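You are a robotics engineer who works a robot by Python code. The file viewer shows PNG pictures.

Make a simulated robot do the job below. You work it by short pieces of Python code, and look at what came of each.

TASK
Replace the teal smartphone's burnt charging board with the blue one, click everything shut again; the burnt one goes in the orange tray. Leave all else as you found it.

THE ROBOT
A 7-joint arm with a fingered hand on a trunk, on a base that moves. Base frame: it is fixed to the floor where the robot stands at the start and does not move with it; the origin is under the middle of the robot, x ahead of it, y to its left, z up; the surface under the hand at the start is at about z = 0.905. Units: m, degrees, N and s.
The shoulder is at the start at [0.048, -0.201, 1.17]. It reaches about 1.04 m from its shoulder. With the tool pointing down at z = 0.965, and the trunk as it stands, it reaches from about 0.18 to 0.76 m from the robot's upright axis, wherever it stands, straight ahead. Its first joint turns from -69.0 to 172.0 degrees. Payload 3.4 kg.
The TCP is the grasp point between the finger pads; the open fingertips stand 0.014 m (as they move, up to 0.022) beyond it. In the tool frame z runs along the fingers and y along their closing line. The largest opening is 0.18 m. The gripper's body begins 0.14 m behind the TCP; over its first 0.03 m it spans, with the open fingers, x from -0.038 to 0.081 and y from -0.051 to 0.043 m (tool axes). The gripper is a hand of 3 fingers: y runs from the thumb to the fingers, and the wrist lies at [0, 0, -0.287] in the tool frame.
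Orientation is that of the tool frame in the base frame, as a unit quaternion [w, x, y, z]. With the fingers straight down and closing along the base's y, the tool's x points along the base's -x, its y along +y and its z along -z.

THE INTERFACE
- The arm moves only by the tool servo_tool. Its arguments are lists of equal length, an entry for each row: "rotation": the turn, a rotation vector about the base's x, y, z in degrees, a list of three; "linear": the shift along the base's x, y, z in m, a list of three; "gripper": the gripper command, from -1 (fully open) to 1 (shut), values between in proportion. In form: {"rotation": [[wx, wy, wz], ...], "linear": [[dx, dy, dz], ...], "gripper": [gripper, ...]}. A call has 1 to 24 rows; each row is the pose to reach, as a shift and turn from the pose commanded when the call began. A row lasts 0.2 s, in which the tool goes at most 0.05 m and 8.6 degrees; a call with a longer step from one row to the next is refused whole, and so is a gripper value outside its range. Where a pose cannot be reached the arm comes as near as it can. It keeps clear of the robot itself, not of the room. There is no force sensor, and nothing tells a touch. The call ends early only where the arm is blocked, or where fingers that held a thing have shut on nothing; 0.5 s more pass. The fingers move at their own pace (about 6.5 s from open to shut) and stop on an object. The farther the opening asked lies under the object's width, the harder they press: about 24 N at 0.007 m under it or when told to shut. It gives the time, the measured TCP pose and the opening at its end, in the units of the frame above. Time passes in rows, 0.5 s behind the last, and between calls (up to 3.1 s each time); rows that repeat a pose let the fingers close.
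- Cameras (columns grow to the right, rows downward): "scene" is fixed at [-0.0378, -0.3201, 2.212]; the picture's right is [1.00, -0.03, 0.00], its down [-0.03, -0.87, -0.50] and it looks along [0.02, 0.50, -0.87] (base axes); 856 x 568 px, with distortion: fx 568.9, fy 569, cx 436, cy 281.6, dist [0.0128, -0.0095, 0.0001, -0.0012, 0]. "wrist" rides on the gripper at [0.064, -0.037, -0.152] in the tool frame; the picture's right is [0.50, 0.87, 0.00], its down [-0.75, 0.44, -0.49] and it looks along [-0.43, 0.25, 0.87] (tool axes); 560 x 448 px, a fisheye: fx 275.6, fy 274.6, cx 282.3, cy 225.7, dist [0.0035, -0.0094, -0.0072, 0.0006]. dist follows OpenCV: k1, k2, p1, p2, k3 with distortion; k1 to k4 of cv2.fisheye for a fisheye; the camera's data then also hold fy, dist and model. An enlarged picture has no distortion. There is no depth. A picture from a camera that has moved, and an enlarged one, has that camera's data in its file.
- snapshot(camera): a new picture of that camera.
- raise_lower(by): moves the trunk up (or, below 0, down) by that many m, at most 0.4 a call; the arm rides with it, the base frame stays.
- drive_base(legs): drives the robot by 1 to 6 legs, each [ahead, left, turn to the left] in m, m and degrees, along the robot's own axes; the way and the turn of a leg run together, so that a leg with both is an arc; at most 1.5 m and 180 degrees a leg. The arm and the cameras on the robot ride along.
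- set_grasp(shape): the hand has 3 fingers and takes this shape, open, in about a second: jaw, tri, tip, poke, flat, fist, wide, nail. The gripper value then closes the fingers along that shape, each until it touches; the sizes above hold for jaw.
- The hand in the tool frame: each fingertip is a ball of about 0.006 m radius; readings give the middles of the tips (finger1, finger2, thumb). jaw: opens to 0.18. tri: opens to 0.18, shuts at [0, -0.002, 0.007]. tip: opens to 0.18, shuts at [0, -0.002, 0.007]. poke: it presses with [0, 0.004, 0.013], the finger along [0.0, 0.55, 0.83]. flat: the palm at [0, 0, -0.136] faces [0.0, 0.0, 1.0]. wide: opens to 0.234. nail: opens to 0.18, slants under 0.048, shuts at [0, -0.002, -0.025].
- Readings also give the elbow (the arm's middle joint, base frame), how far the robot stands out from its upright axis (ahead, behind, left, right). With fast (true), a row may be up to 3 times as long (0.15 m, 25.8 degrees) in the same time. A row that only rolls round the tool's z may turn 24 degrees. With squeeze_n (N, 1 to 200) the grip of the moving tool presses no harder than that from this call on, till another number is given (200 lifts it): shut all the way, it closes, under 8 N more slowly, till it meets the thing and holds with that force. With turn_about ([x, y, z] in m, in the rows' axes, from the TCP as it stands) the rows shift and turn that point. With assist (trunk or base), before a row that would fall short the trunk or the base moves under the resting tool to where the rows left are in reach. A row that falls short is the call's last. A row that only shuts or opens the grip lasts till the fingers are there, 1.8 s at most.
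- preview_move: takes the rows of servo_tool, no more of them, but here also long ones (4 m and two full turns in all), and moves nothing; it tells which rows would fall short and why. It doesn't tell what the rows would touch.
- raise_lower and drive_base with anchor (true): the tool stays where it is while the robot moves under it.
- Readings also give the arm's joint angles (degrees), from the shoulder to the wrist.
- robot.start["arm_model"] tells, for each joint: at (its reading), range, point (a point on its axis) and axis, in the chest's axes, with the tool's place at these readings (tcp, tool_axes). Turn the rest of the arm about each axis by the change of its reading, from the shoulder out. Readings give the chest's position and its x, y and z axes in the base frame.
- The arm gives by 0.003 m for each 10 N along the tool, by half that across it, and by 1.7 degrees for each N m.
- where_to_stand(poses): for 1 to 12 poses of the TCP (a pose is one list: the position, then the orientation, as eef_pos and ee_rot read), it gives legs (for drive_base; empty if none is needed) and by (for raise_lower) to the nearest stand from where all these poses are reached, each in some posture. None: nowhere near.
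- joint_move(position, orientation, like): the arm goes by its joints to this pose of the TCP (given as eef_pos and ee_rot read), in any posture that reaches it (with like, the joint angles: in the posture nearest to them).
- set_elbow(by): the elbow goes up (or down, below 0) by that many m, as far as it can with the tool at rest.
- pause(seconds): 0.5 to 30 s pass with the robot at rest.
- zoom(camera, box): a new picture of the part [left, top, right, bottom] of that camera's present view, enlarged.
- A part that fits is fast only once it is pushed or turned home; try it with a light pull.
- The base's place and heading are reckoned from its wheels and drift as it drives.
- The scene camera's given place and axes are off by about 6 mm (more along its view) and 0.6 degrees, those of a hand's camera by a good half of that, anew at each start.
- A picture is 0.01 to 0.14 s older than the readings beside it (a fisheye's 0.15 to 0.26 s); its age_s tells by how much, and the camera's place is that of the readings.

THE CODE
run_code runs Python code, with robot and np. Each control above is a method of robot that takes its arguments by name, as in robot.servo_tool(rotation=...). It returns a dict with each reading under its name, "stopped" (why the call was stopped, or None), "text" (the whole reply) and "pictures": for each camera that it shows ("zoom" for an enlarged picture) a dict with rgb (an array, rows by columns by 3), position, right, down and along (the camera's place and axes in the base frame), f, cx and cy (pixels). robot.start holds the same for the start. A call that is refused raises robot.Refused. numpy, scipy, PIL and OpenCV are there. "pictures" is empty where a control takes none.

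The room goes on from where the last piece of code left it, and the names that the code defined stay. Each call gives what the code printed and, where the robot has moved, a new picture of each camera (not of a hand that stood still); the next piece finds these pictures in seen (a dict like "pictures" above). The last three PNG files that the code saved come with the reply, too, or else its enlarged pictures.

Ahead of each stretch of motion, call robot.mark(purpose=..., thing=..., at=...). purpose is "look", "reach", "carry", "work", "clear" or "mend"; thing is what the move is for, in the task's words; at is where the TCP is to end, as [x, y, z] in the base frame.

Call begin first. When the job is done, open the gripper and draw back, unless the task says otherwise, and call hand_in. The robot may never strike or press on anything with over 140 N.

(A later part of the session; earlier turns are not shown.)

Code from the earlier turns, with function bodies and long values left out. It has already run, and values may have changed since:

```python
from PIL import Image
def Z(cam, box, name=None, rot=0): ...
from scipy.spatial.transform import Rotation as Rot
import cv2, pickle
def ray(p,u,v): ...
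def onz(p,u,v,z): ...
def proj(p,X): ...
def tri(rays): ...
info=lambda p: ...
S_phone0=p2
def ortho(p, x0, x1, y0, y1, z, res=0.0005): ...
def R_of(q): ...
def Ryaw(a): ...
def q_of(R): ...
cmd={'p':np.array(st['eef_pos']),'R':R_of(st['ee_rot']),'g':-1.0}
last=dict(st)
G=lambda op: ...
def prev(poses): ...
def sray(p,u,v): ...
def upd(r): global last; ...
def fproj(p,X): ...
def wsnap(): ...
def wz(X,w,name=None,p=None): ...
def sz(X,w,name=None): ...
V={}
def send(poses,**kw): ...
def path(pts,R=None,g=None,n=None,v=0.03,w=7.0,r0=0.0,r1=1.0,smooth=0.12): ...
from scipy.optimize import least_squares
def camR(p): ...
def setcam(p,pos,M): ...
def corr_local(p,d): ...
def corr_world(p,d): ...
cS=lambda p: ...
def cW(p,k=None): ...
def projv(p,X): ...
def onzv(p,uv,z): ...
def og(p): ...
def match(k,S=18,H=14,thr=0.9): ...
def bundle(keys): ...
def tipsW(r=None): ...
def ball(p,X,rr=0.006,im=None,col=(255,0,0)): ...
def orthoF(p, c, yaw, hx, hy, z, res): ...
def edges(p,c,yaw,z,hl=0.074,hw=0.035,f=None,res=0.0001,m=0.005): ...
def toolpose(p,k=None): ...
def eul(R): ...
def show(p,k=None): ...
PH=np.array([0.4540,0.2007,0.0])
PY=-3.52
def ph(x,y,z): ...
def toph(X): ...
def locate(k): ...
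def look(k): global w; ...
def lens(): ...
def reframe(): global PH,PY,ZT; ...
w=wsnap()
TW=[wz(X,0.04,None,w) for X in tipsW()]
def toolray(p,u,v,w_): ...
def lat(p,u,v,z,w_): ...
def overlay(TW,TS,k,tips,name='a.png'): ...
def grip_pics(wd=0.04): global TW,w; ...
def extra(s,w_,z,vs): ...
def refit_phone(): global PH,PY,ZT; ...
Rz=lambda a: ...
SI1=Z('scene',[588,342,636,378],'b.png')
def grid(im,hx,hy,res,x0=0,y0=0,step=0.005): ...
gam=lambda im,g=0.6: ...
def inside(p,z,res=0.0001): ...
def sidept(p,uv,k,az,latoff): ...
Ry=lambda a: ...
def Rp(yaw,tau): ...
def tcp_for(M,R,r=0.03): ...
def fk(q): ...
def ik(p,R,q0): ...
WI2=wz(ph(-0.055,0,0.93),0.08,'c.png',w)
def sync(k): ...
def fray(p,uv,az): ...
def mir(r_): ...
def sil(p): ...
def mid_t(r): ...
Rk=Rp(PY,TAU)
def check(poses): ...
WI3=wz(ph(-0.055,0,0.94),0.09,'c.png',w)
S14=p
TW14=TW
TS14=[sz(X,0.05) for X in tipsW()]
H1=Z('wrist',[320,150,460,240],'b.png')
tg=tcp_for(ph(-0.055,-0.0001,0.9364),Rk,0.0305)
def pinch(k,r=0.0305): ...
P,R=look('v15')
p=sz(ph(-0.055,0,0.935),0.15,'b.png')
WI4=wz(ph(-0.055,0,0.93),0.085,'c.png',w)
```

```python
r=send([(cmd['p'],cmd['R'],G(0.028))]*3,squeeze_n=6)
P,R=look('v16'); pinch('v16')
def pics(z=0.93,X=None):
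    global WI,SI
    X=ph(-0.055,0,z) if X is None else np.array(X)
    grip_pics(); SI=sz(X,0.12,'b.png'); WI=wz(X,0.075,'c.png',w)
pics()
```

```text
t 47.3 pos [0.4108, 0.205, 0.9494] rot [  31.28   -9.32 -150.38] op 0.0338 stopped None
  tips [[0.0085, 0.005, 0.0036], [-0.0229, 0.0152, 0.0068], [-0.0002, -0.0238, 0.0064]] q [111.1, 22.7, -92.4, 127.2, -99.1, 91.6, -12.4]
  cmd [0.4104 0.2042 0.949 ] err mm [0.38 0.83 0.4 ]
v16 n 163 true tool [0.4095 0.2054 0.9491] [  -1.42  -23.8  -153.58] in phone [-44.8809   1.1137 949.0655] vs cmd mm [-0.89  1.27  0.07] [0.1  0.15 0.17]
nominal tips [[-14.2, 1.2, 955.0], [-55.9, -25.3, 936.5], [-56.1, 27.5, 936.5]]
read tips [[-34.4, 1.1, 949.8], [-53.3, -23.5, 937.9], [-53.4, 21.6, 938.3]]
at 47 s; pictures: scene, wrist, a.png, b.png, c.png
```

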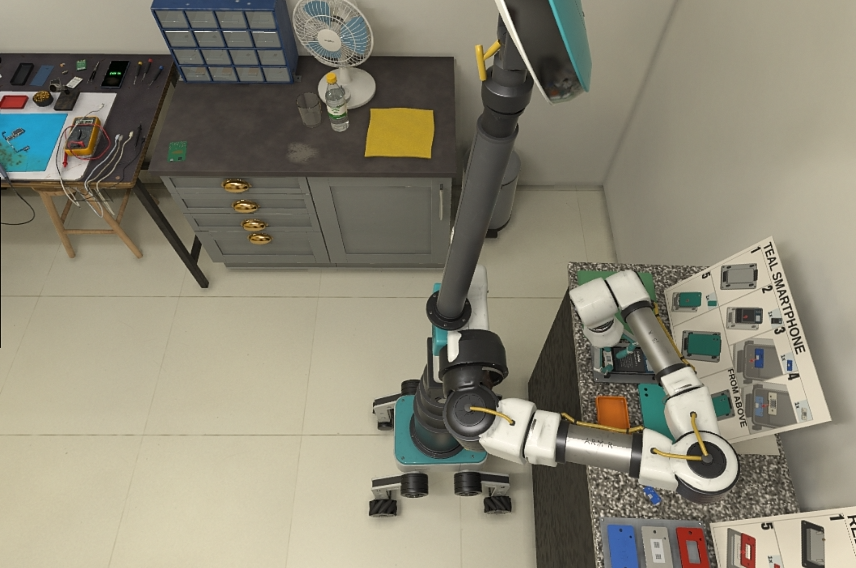

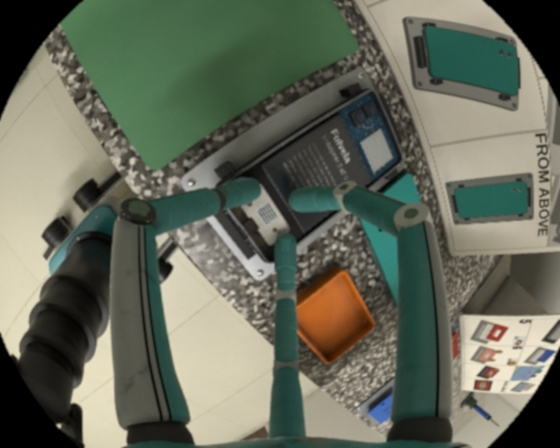

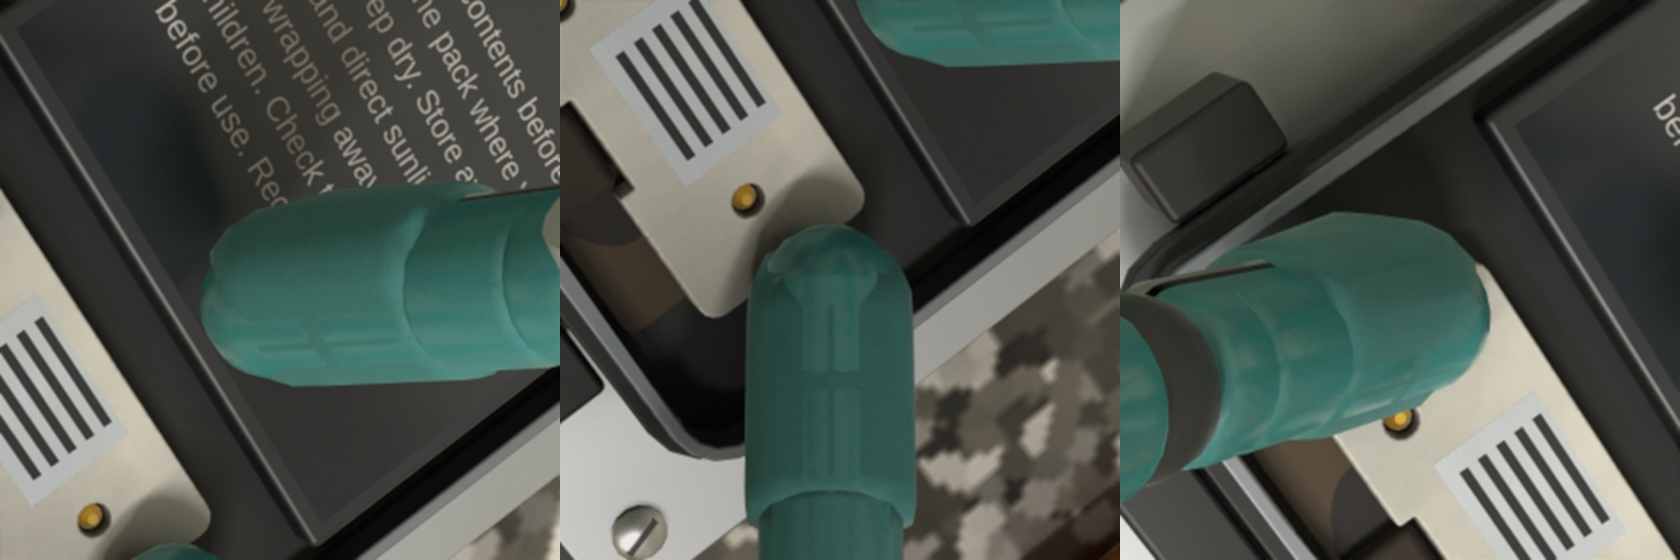

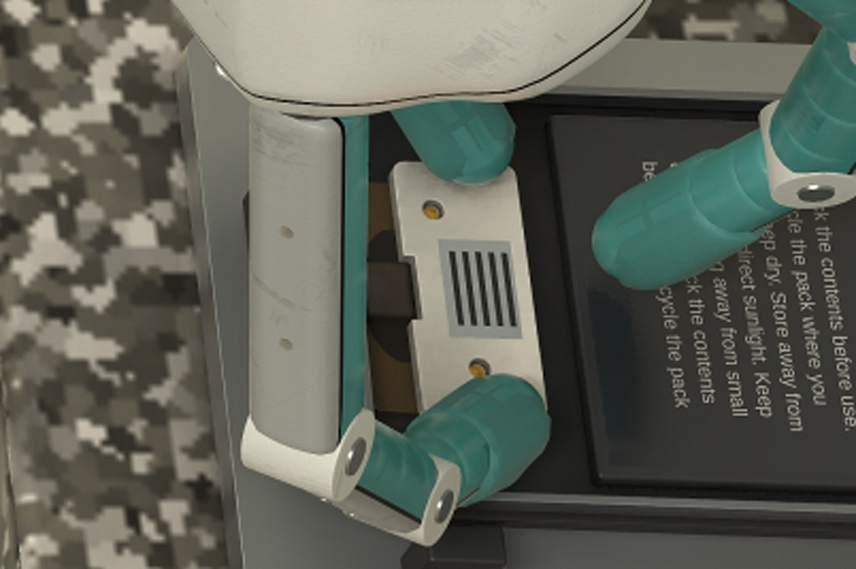

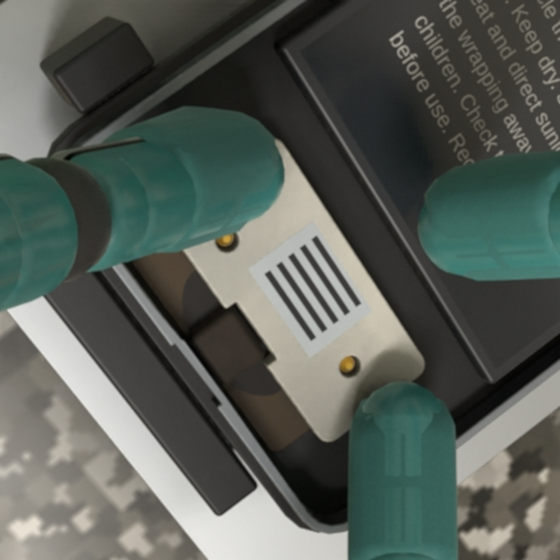

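```python
robot.mark(purpose='work',thing="speaker plate over the charging board",at=(cmd['p']+[0,0,0.012]).tolist())
r=send(path([cmd['p']+[0,0,0.012]],n=7))
P,R=look('v17'); pinch('v17'); pics(0.94)
```

```text
t 49.0 pos [0.4112, 0.2028, 0.9597] rot [  31.43   -9.48 -150.2 ] op 0.0329 stopped None
  tips [[0.0136, 0.0087, 0.006], [-0.0201, 0.0148, 0.0067], [-0.0002, -0.0238, 0.0064]] q [112.0, 23.1, -91.4, 127.0, -97.7, 92.1, -13.3]
  cmd [0.4104 0.2042 0.961 ] err mm [ 0.78 -1.37 -1.3 ]
v17 n 167 true tool [0.4101 0.2045 0.9597] [  -1.42  -23.88 -153.45] in phone [-44.2855   0.2173 959.7356] vs cmd mm [-0.35  0.34 -1.26] [0.1  0.07 0.3 ]
nominal tips [[-13.6, 0.4, 965.7], [-55.3, -26.3, 947.2], [-55.5, 26.6, 947.1]]
read tips [[-27.1, -0.4, 960.8], [-50.6, -22.7, 949.6], [-52.8, 20.7, 949.0]]
at 49 s; pictures: scene, wrist, a.png, b.png, c.png
```

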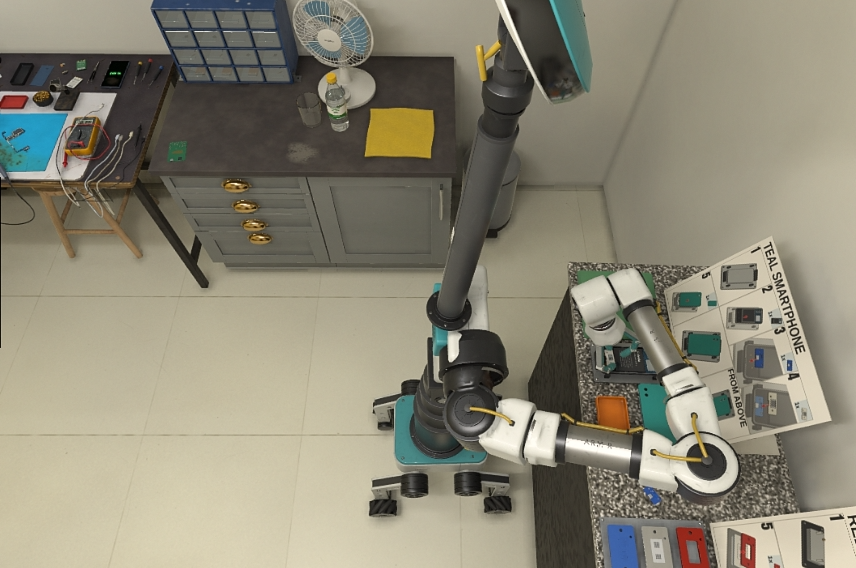

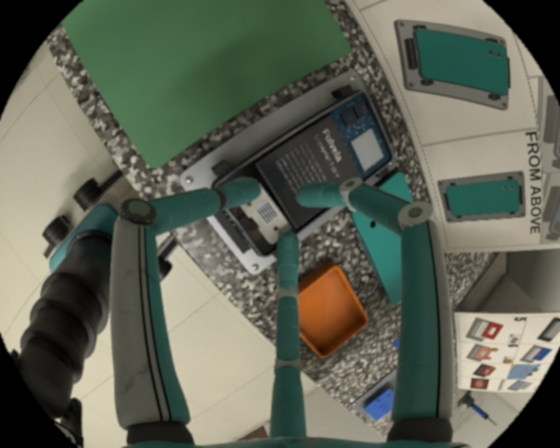

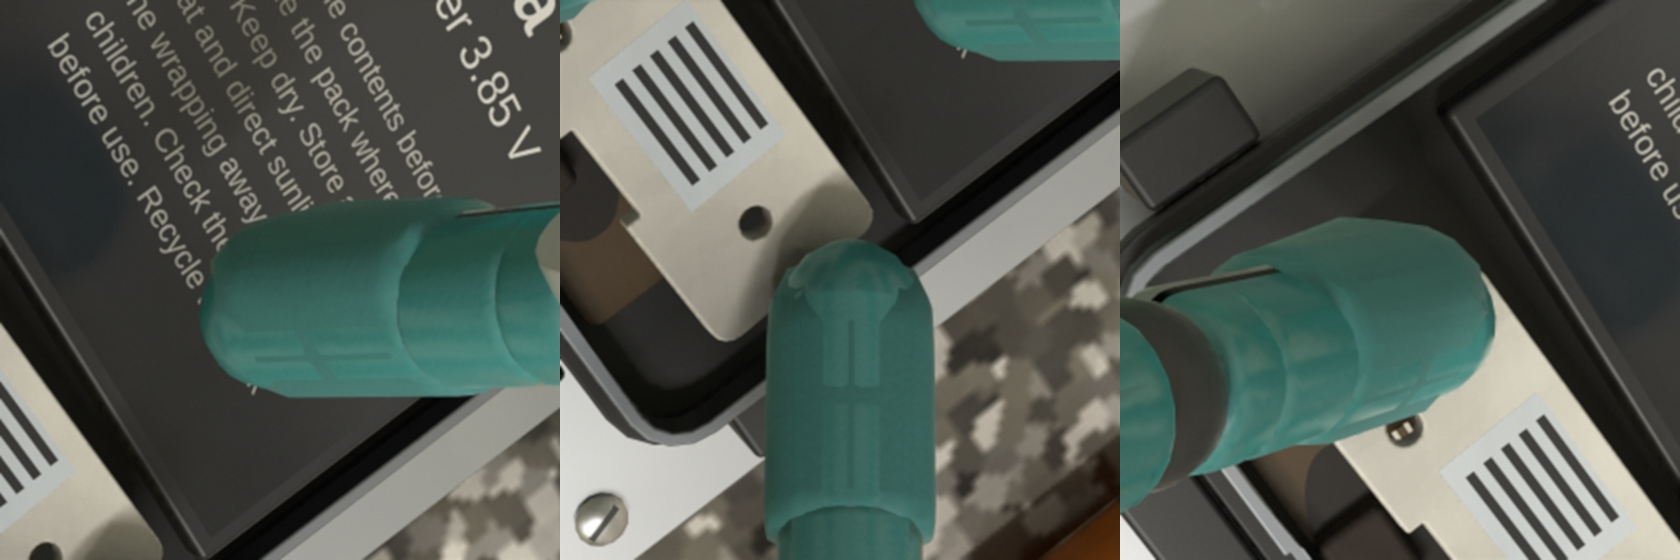

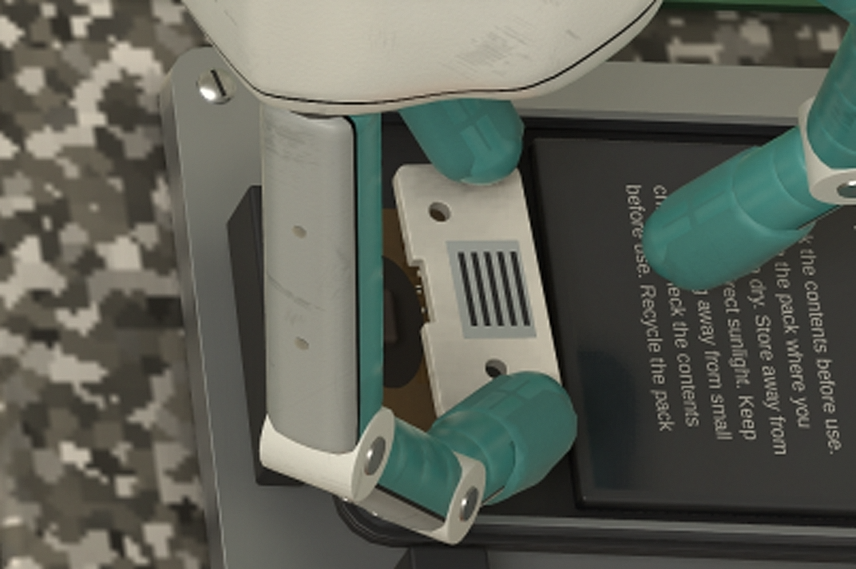

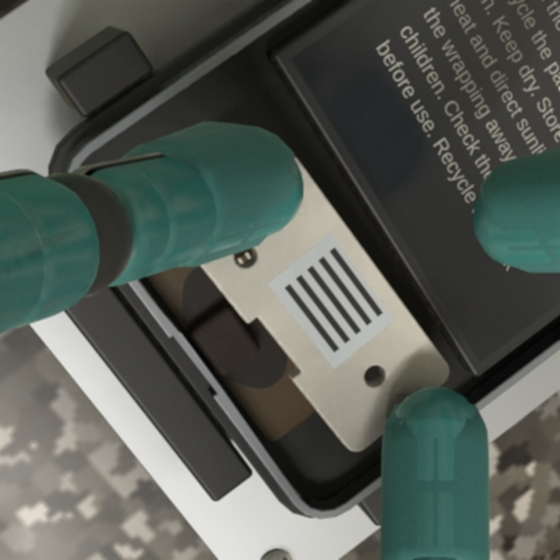

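```python
def fitpose(obs,x0,verbose=True):
    # obs: (camera, model point mm in the seated phone frame relative to the part's origin, pixel); pose in the phone frame
    def res(x):
        Q=Rot.from_euler('xyz',x[3:],degrees=True); o=[]
        for c,m,uv in obs:
            X=ph(*((Q.apply(m)+x[:3])/1000)); o+=list((proj(c,X)-uv)/c['f']*((X-c['position'])@c['along'])*1000)
        return np.array(o)
    s=least_squares(res,np.array(x0,float))
    if verbose: print('pose',np.round(s.x,2),'rms',np.sqrt(np.mean(s.fun**2)).round(3),'sd',np.round(0.1*np.sqrt(np.diag(np.linalg.pinv(s.jac.T@s.jac))),2))
    return s.x
O=np.array([-55.7,-0.15])
SP={k:np.r_[np.array(v)-O,0] for k,v in dict(A=(-57.7,12.8),B=(-53.7,-13.1),g1=(-46.7,7.9),g2=(-46.7,-8.1),g3=(-57.7,-8.1),g4=(-57.7,7.9)).items()}
cw,cs=cW(WI,'v17'),cS(SI)
x=fitpose([(cw,SP[k],uv) for k,uv in dict(A=(245.5,256.5),B=(374,376),g1=(336,234),g2=(396,326),g3=(335,368),g4=(269,277)).items()]+[(cs,SP[k],uv) for k,uv in dict(A=(440,212),B=(496,369),g4=(447,240),g1=(519,241),g2=(537,338),g3=(465,337)).items()],[-55,0,942,0,0,0])
Mw=wz([0.41,0.275,0.907],0.1,None,w); Ms=sz([0.41,0.275,0.907],0.15)
def strip(p): return grid(orthoF(p,ph(-0.07,0.065,0),PY,0.025,0.015,0.907,0.0001),0.025,0.015,0.0001,-0.07,0.065)
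Image.fromarray(np.hstack([strip(cW(Mw,'v17')),strip(cS(S_phone0)),strip(cW(V['v2'][1],'v2')),strip(cW(V['v6'][2],'v6'))])).save('a.png')
```

```text
pose [-54.43  -0.95 942.77  -1.7   -3.8    1.88] rms 0.278 sd [0.03 0.03 0.08 0.43 0.83 0.16]
at 49 s; pictures: a.png
```

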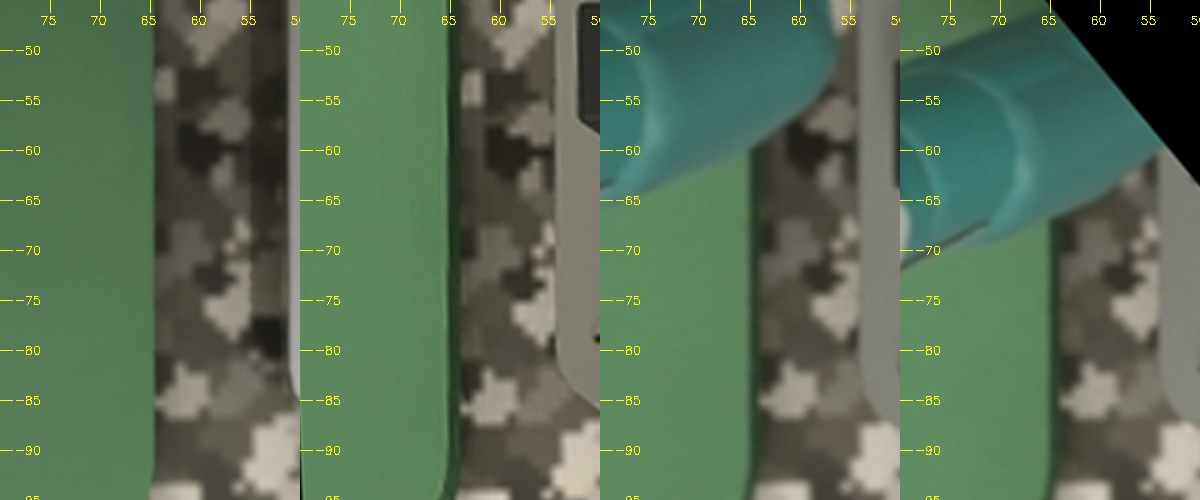

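```python
sync('v17'); cmd['R']=Rk
tg=cmd['p']+Rz(PY).apply([0.004,0.116,-0.0316])
robot.mark(purpose='carry',thing="speaker plate over the charging board",at=tg.tolist())
r=send(path([cmd['p']+[0,0.01,0.01],tg+[0,-0.005,0.04],tg],n=13,smooth=0.08))
P,R=look('v18'); pinch('v18'); pics(X=ph(-0.05,0.115,0.911))
```

```text
t 50.4 pos [0.4133, 0.2453, 0.9717] rot [  31.25   -9.47 -150.26] op 0.0276 stopped stopped in row 5: the held thing left the tool; the commanded pose is now the measured one
  tips [[0.0174, 0.011, 0.0078], [-0.0169, 0.0104, 0.0066], [-0.0003, -0.0211, 0.0075]] q [112.8, 16.4, -90.9, 121.3, -96.4, 92.4, -12.2]
  cmd [0.421  0.3201 0.9281] err mm [ -7.69 -74.77  43.56]
t: 50.4
eef_pos: [0.4133, 0.2453, 0.9717]
ee_rot: [0.06, 0.952, 0.227, 0.198]
opening: 0.0276
shape: jaw
fingertips: [[0.0174, 0.011, 0.0078], [-0.0169, 0.0104, 0.0066], [-0.0003, -0.0211, 0.0075]]
joint angles: [112.8, 16.4, -90.9, 121.3, -96.4, 92.4, -12.2]
elbow: [0.4051, -0.0822, 1.2838]
joints allow a turn about the tool's z of: [190.0, -160.0]
trunk travel left (down, up): [-0.278, 0.264]
robot x, y, heading: [-0.0021, 0.1974, 0.1]
stands out: [0.487, 0.26, 0.261, 0.345]
chest position: [0.0307, 0.1975, 1.1734]
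chest axes: [[0.9954, 0.0013, -0.0958], [-0.0011, 1.0, 0.002], [0.0958, -0.0018, 0.9954]]
stopped in row 5: the held thing left the tool; the commanded pose is now the measured one
v18 n 226 true tool [0.4122 0.2436 0.9705] [  -1.54  -23.73 -153.5 ] in phone [-44.4446  39.3212 970.5289] vs cmd mm [ -8.74 -76.51  42.39] [-0.02  0.22  0.25]
nominal tips [[-13.7, 39.5, 976.4], [-55.5, 12.8, 958.0], [-55.7, 65.7, 957.9]]
read tips [[-22.5, 38.6, 971.7], [-50.4, 21.8, 960.7], [-51.4, 57.4, 959.3]]
at 50 s; pictures: scene, wrist, a.png, b.png, c.png
```

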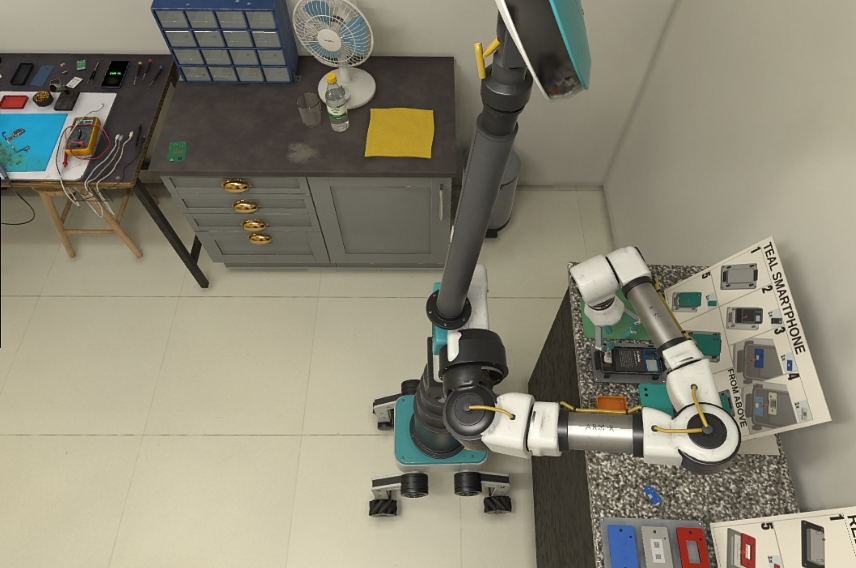

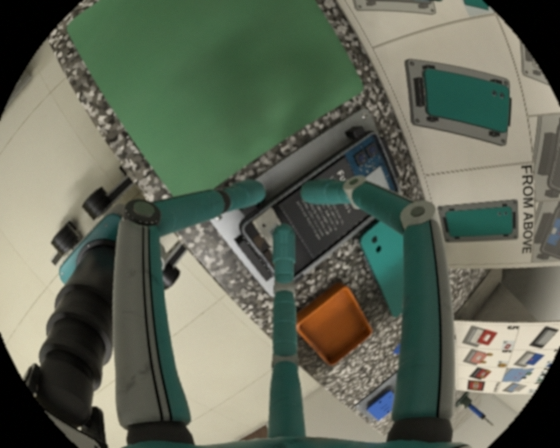

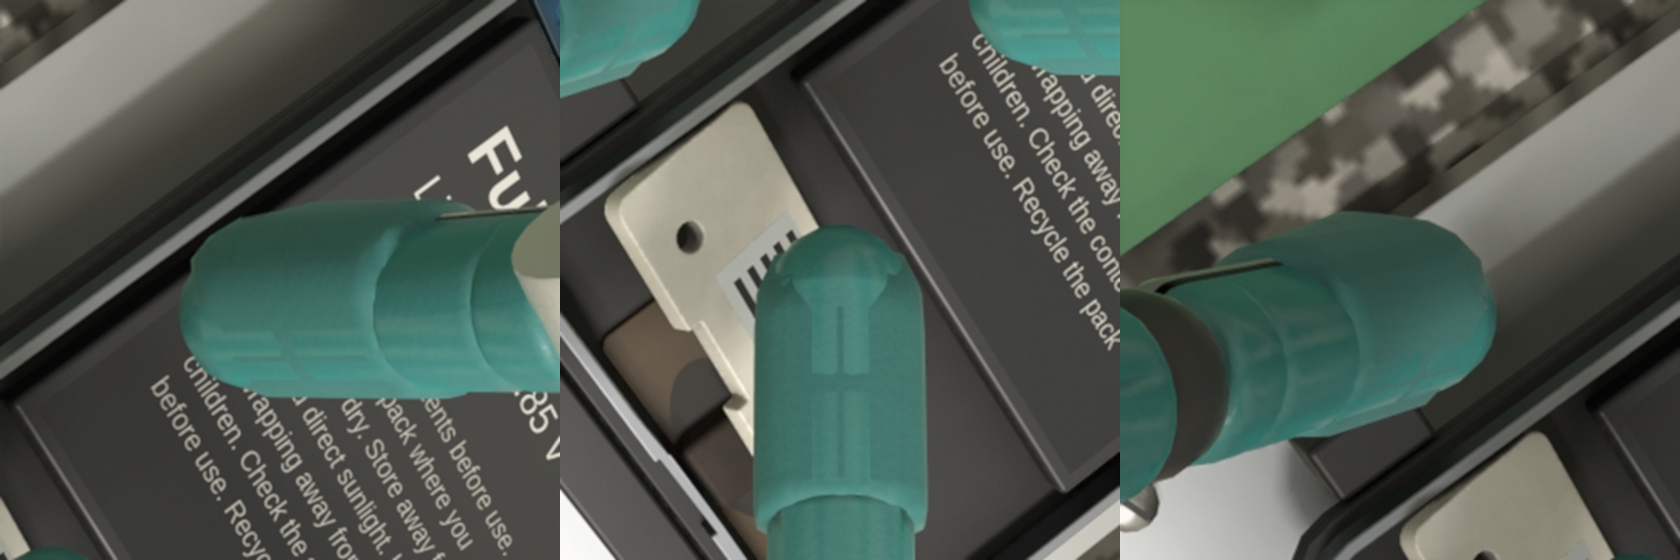

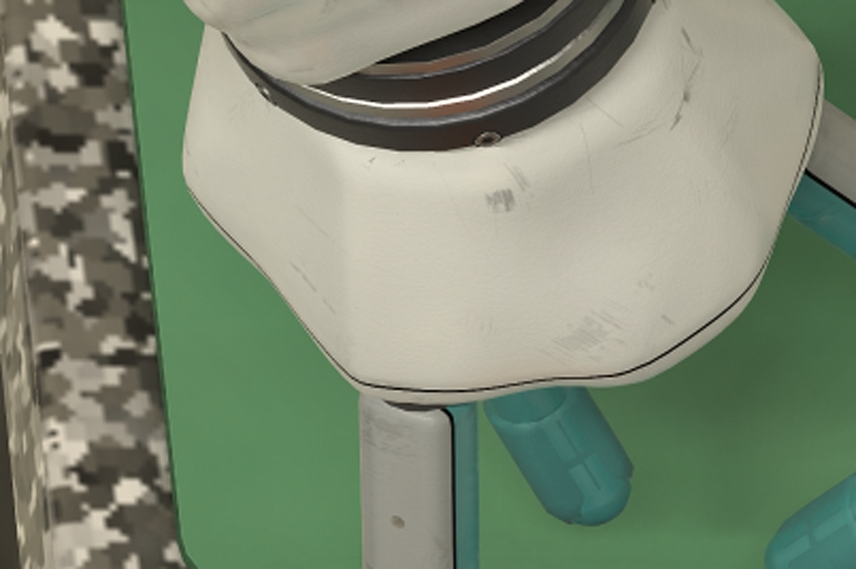

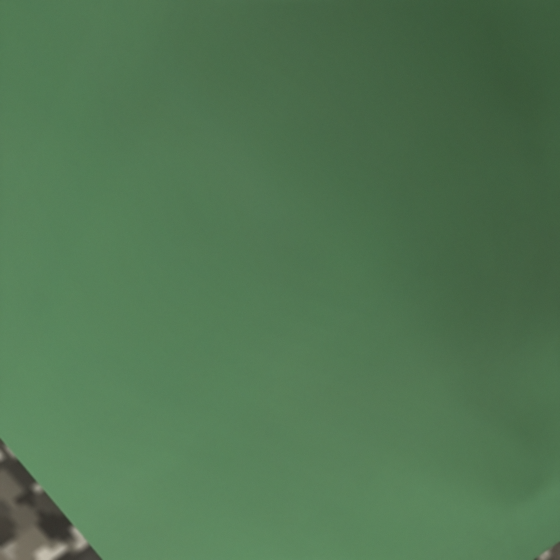

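```python
sync('v18'); TW18=TW; last18=last
SI=sz(ph(-0.052,0.008,0.932),0.12); WI=wz(ph(-0.052,0.008,0.932),0.07,None,w)
Image.fromarray(np.hstack([WI['rgb'],SI['rgb'][:560]])).save('a.png')
Image.fromarray(np.hstack([inside(cW(WI,'v18'),0.9323),inside(cS(SI),0.9323)])).save('b.png')
TS18=[sz(X,0.05) for X in tipsW()]
overlay(TW18,TS18,'v18',last['fingertips'],'c.png')
```

```text
at 50 s; pictures: a.png, b.png, c.png
```

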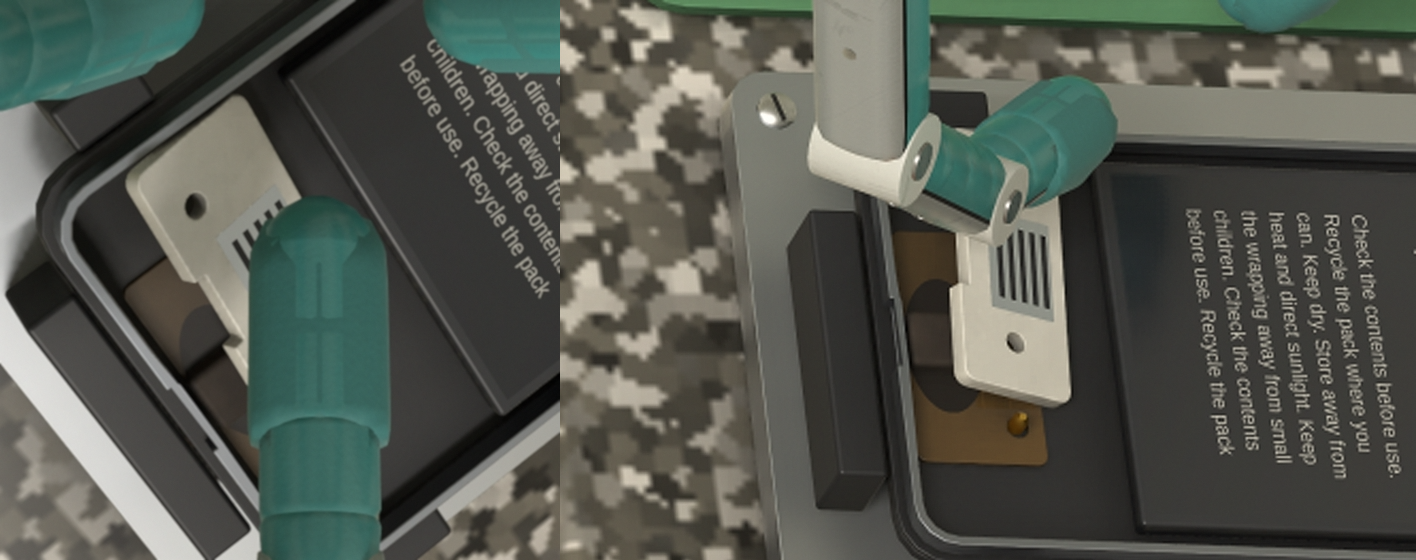

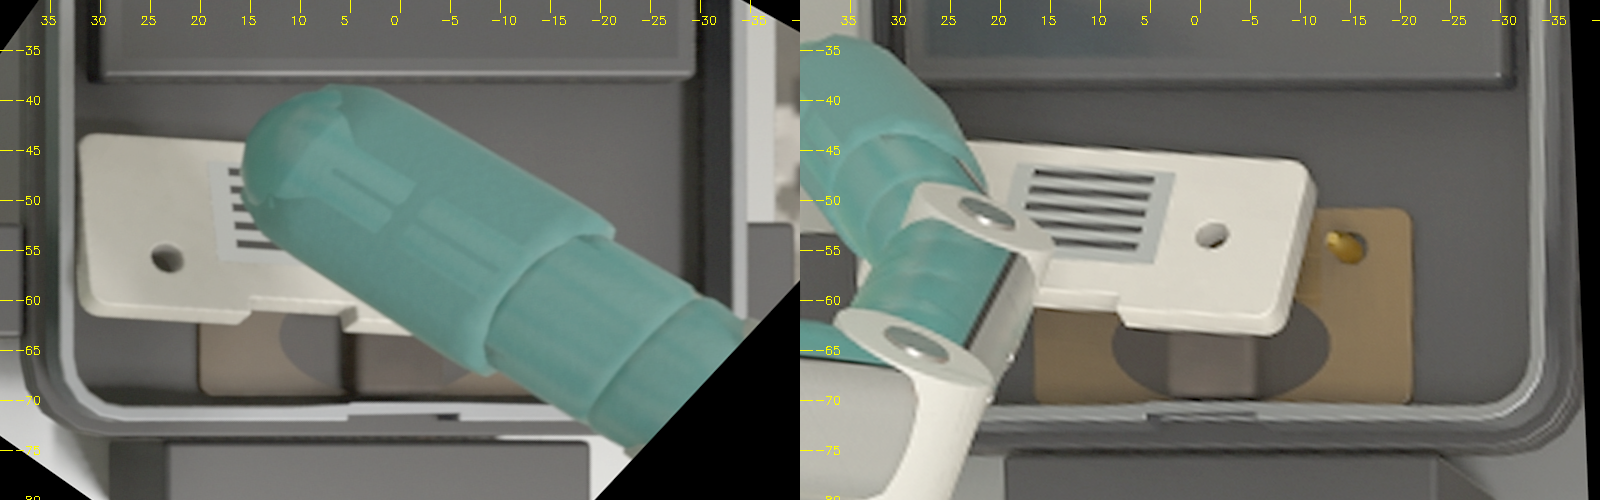

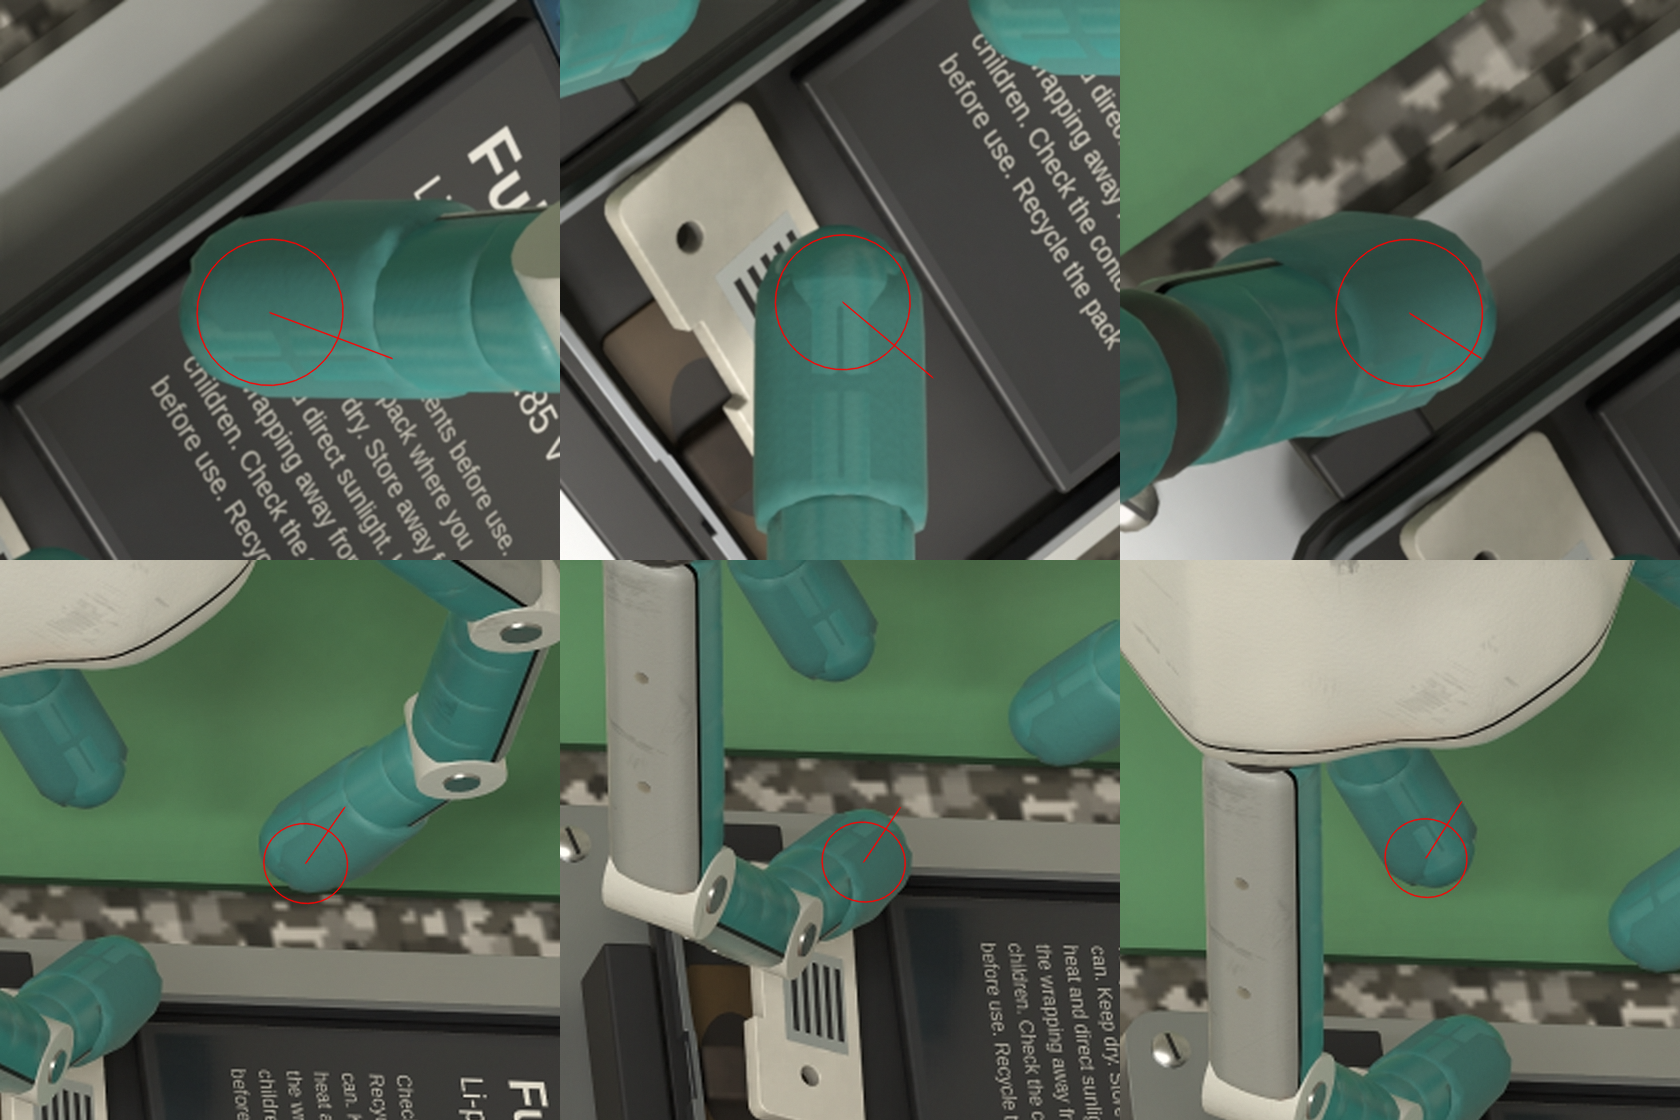

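```python
SP['n1']=np.r_[np.array([-61.6,4.8])-O,0]; SP['n2']=np.r_[np.array([-61.6,-5.3])-O,0]
cw,cs=cW(WI,'v18'),cS(SI)
xs=fitpose([(cw,SP[k],uv) for k,uv in dict(A=(196,206),g1=(277,183),g4=(215,234),n1=(193,274),n2=(236,333)).items()]+[(cs,SP[k],uv) for k,uv in dict(B=(456,343),g2=(499,318),g3=(433,309),n2=(402,284)).items()],[-55,10,933,0,0,0])
Q=Rot.from_euler('xyz',xs[3:],degrees=True)
SPC=np.array([[11.5,20.95,0],[11.5,-20.95,0],[-7.5,-20.95,0],[-7.5,20.95,0]])
print(np.round(Q.apply(SPC)+xs[:3],1)); print(np.round(Q.apply(SPC-[0,0,2.9])+xs[:3],1))
def drawbox(c,x,C,t,im=None):
    im=c['rgb'].copy() if im is None else im; Q=Rot.from_euler('xyz',x[3:],degrees=True)
    for dz,col in ((0,(255,0,0)),(t,(255,255,0))):
        uv=projv(c,[ph(*(m/1000)) for m in Q.apply(C-[0,0,dz])+x[:3]]); cv2.polylines(im,[np.round(uv*16).astype(np.int32)],True,col,1,cv2.LINE_AA,4)
    return im
Image.fromarray(np.hstack([drawbox(cw,xs,SPC,2.9),drawbox(cs,xs,SPC,2.9)[:560]])).save('a.png')
# a closer look at the tips' shape
TS=[sz(X+[0,0,0.002],0.03) for X in tipsW()]
Image.fromarray(np.hstack([gam(p['rgb'][:,150:710],0.8) for p in TS])).save('b.png')
```

```text
pose [-54.81  11.7  933.74   3.72   8.62  -2.28] rms 0.308 sd [0.04 0.06 0.08 0.85 0.65 0.32]
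[[-42.4  32.1 933.4]
 [-44.5  -9.6 930.7]
 [-63.3  -8.9 933.5]
 [-61.2  32.9 936.2]]
[[-42.8  32.3 930.5]
 [-44.9  -9.4 927.8]
 [-63.7  -8.7 930.7]
 [-61.6  33.1 933.3]]
at 50 s; pictures: a.png, b.png
```

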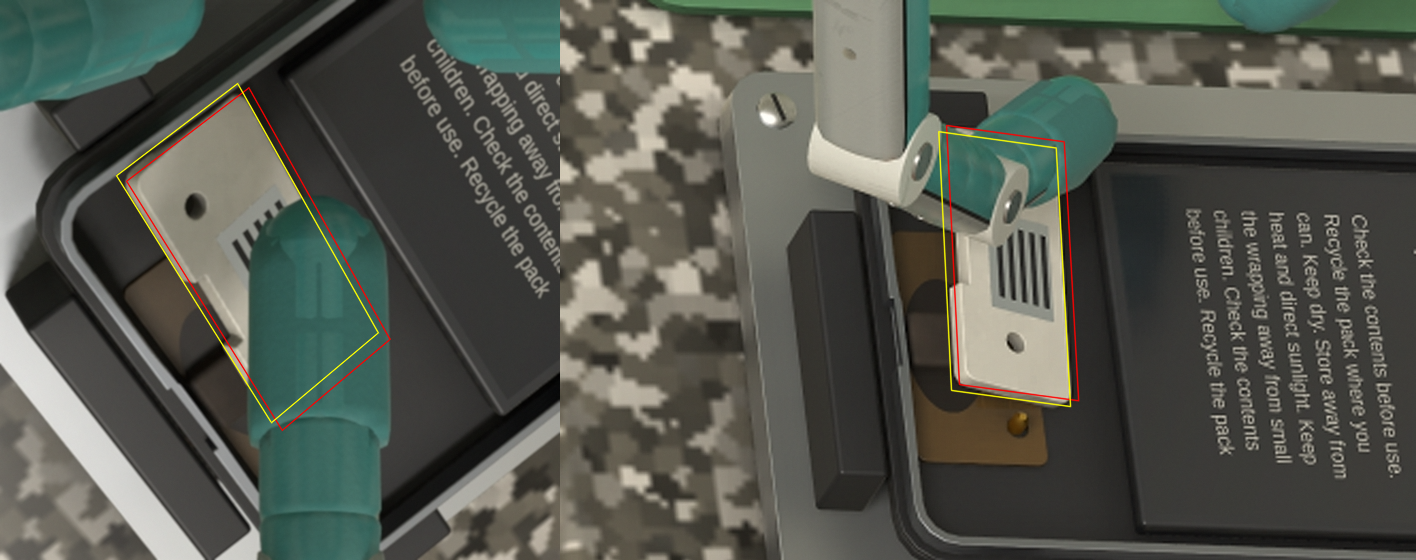

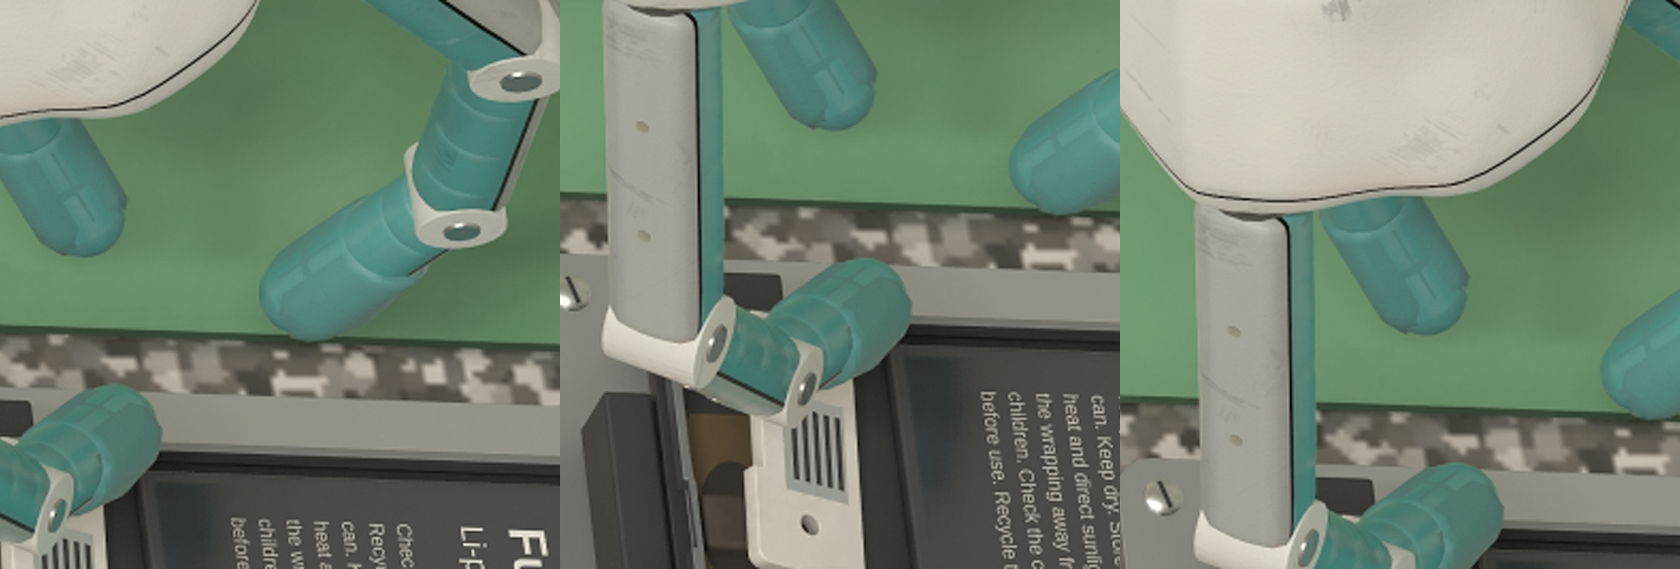

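```python
def fitpose(obs,x0,verbose=True):
    x0=np.array(x0,float)
    def res(d):
        x=x0+d; Q=Rot.from_euler('xyz',x[3:],degrees=True); o=[]
        for c,m,uv in obs:
            X=ph(*((Q.apply(m)+x[:3])/1000)); o+=list((proj(c,X)-uv)/c['f']*((X-c['position'])@c['along'])*1000)
        return np.array(o)
    def jac(d): return np.array([(res(d+e*1e-3)-res(d-e*1e-3))/2e-3 for e in np.eye(6)]).T
    s=least_squares(res,np.zeros(6),jac=jac)
    if verbose: print('pose',np.round(x0+s.x,2),'rms',np.sqrt(np.mean(s.fun**2)).round(3),'sd',np.round(0.1*np.sqrt(np.diag(np.linalg.pinv(s.jac.T@s.jac))),2),'\n res',np.round(s.fun,2))
    return x0+s.x
xs=fitpose([(cw,SP[k],uv) for k,uv in dict(A=(196,206),g1=(277,183),g4=(215,234),n1=(193,274),n2=(236,333)).items()]+[(cs,SP[k],uv) for k,uv in dict(B=(456,343),g2=(499,318),g3=(433,309),n2=(402,284)).items()],[-55,10,933,0,20,0])
print(SP)
print([np.round(toph(onz(cw,*uv,0.9323))*1000,1) for uv in [(196,206),(277,183),(215,234),(193,274),(236,333)]])
print([np.round(toph(onz(cs,*uv,0.9323))*1000,1) for uv in [(456,343),(499,318),(433,309),(402,284)]])
```

```text
pose [-54.81  11.7  933.74   3.72   8.62  -2.28] rms 0.308 sd [0.04 0.06 0.08 0.85 0.65 0.32] 
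 res [-0.32 -0.16  0.32 -0.15 -0.38  0.15  0.75 -0.05  0.03  0.06 -0.01 -0.13 -0.15 -0.15 -0.56 -0.21  0.31  0.44]
{'A': array([-2.  , 12.95,  0.  ]), 'B': array([  2.  , -12.95,   0.  ]), 'g1': array([9.  , 8.05, 0.  ]), 'g2': array([ 9.  , -7.95,  0.  ]), 'g3': array([-2.  , -7.95,  0.  ]), 'g4': array([-2.  ,  8.05,  0.  ]), 'n1': array([-5.9 ,  4.95,  0.  ]), 'n2': array([-5.9 , -5.15,  0.  ])}
[array([-55.7,  23.2, 932.3]), array([-45.8,  19.2, 932.3]), array([-55.8,  18.6, 932.3]), array([-60.9,  16.1, 932.3]), array([-60.8,   5.8, 932.3])]
[array([-53.4,  -1.3, 932.3]), array([-46.3,   3.1, 932.3]), array([-56.2,   4.2, 932.3]), array([-60.5,   8.1, 932.3])]
at 50 s; pictures: none, as the robot has not moved
```

```python
from scipy.ndimage import map_coordinates, gaussian_filter
def seg(a,b,n,kind,step=1.0):
    a,b=np.array(a,float),np.array(b,float); k=max(2,int(np.linalg.norm(b-a)/step))
    return [(np.r_[a+(b-a)*t-O,0],np.r_[n,0.],kind) for t in np.linspace(0,1,k)]
# kind: 's' outline (bright inside, n outward), 'f' flat feature (darker toward n)
SPM=seg((-44.15,18),(-44.15,-18.3),(1,0),'s')+seg((-63.2,18),(-63.2,6),(-1,0),'s')+seg((-63.2,-6.5),(-63.2,-18.3),(-1,0),'s')+seg((-61.6,3.5),(-61.6,-4),(-1,0),'s')+seg((-47,20.8),(-60.5,20.8),(0,1),'s')+seg((-47,-21.1),(-60.5,-21.1),(0,-1),'s')
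for xx in (-47.8,-49.8,-51.8,-53.8,-55.8): SPM+=seg((xx,4.5),(xx,-4.7),(1,0),'v',2.0)
for xx in (-47.8,-49.8,-51.8,-53.8,-55.8): SPM+=[(np.r_[xx-O[0],5.85-O[1],0],np.r_[0,-1.,0],'f'),(np.r_[xx-O[0],-6.1-O[1],0],np.r_[0,1.,0],'f')]
def teal(im):
    im=im.astype(float); s=im.sum(-1)+20
    return cv2.dilate((((im[...,1]-im[...,0])/s>0.09)&(im[...,1]>=im[...,2]-8)&((im[...,2]-im[...,0])/s>0.06)).astype(np.uint8),np.ones((5,5)))>0
bright=lambda im: im.astype(float).mean(-1)
def edgefit(cams,model,x0,t,feat=bright,ranges=(1.5,0.9,0.6,0.5),masks=None,thr=25,name='a.png',prior=None):
    x=np.array(x0,float); F=[gaussian_filter(feat(c['rgb']),1.0) for c in cams]; Ms=[teal(c['rgb']) for c in cams]
    if masks:
        for m,polys in zip(Ms,masks):
            for pl in polys:
                u=np.zeros(m.shape,np.uint8); cv2.fillPoly(u,[np.array(pl,np.int32)],1); m|=u>0
    W=lambda x,m: PH+Rz(PY).apply((Rot.from_euler('xyz',x[3:],degrees=True).apply(m)+x[:3])/1000)
    for rg_ in ranges:
        obs=[]; Q=Rot.from_euler('xyz',x[3:],degrees=True)
        for ci,c in enumerate(cams):
            cp=Q.inv().apply(toph(c['position'])*1000-x[:3]); ss=np.arange(-rg_-0.3,rg_+0.301,0.05); A=[]
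            for m,n,kind in model:
                m=m-[0,0,t] if kind=='s' and (cp-m)@n>0 else m
                uv=projv(c,W(x,m+np.outer(ss,n)))
                if uv.min()<2 or uv[:,0].max()>c['rgb'].shape[1]-3 or uv[:,1].max()>c['rgb'].shape[0]-3: continue
                if Ms[ci][uv[:,1].astype(int),uv[:,0].astype(int)].any(): continue
                pr=map_coordinates(F[ci],[uv[:,1],uv[:,0]],order=1)
                g=(pr[:-12]+pr[12:])/2-pr[6:-6] if kind=='v' else (pr[:-12]-pr[12:])*0.5+(pr[4:-8]-pr[8:-4])
                i=g.argmax()
                if g[i]<(4 if kind=='v' else thr) or i in (0,len(g)-1): continue
                e=uv[i+6]; tn=projv(c,W(x,[m,m+np.cross([0,0,1],n)])); tn=tn[1]-tn[0]; nn=np.array([-tn[1],tn[0]])/np.linalg.norm(tn)
                A.append(np.r_[m,e,nn*((W(x,m)-c['position'])@c['along'])*1000/c['f']])
            obs.append(np.array(A).reshape(-1,7))
        def res(d):
            o=[((projv(c,W(x+d,A[:,:3]))-A[:,3:5])*A[:,5:7]).sum(1) for c,A in zip(cams,obs) if len(A)]
            if prior is not None: o.append((x+d-np.array(x0))/np.array(prior)*0.1)
            return np.concatenate(o)
        jac=lambda d: np.array([(res(d+e*1e-3)-res(d-e*1e-3))/2e-3 for e in np.eye(6)]).T
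        s=least_squares(res,np.zeros(6),jac=jac,loss='soft_l1',f_scale=0.08); x=x+s.x
    print('pose',np.round(x,2),'n',[len(A) for A in obs],'med',np.median(abs(s.fun)).round(3),'sd',np.round(0.1*np.sqrt(np.diag(np.linalg.pinv(s.jac.T@s.jac))),2))
    ims=[]
    for c,A in zip(cams,obs):
        im=c['rgb'].copy()
        for e,q in zip(A[:,3:5],projv(c,W(x,A[:,:3])) if len(A) else []): cv2.circle(im,(int(round(e[0])),int(round(e[1]))),1,(0,255,0),-1); cv2.circle(im,(int(round(q[0])),int(round(q[1]))),1,(255,0,0),-1)
        ims.append(im[:560])
    if name: Image.fromarray(np.hstack(ims)).save(name)
    return x
edgefit([cW(WI4,'v15'),cW(WI2,'v13'),cS(SI1)],SPM,[-55.7,-0.15,932.3,0,0,0],2.5,name='b.png')
xs=edgefit([cw,cs],SPM,[-54.6,11.3,933.5,4,15,-3],2.5,masks=[[],[[(240,0),(480,0),(480,220),(440,255),(240,190)]]])
Q=Rot.from_euler('xyz',xs[3:],degrees=True)
print(np.round(Q.apply(SPC)+xs[:3],1)); print(np.round(Q.apply(SPC-[0,0,2.5])+xs[:3],1))
```

```text
pose [-55.5   -0.03 933.74  -1.11   9.77  -0.31] n [98, 99, 108] med 0.098 sd [0.02 0.03 0.07 0.21 0.32 0.08]
pose [-55.21  10.9  935.43   1.41  21.17  -3.13] n [48, 81] med 0.048 sd [0.03 0.04 0.06 0.4  0.23 0.24]
[[-43.2  31.2 931.8]
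 [-45.8 -10.6 930.8]
 [-63.5  -9.6 937.7]
 [-60.9  32.2 938.6]]
[[-44.1  31.3 929.4]
 [-46.7 -10.5 928.5]
 [-64.4  -9.5 935.3]
 [-61.8  32.3 936.3]]
at 50 s; pictures: b.png, a.png
```

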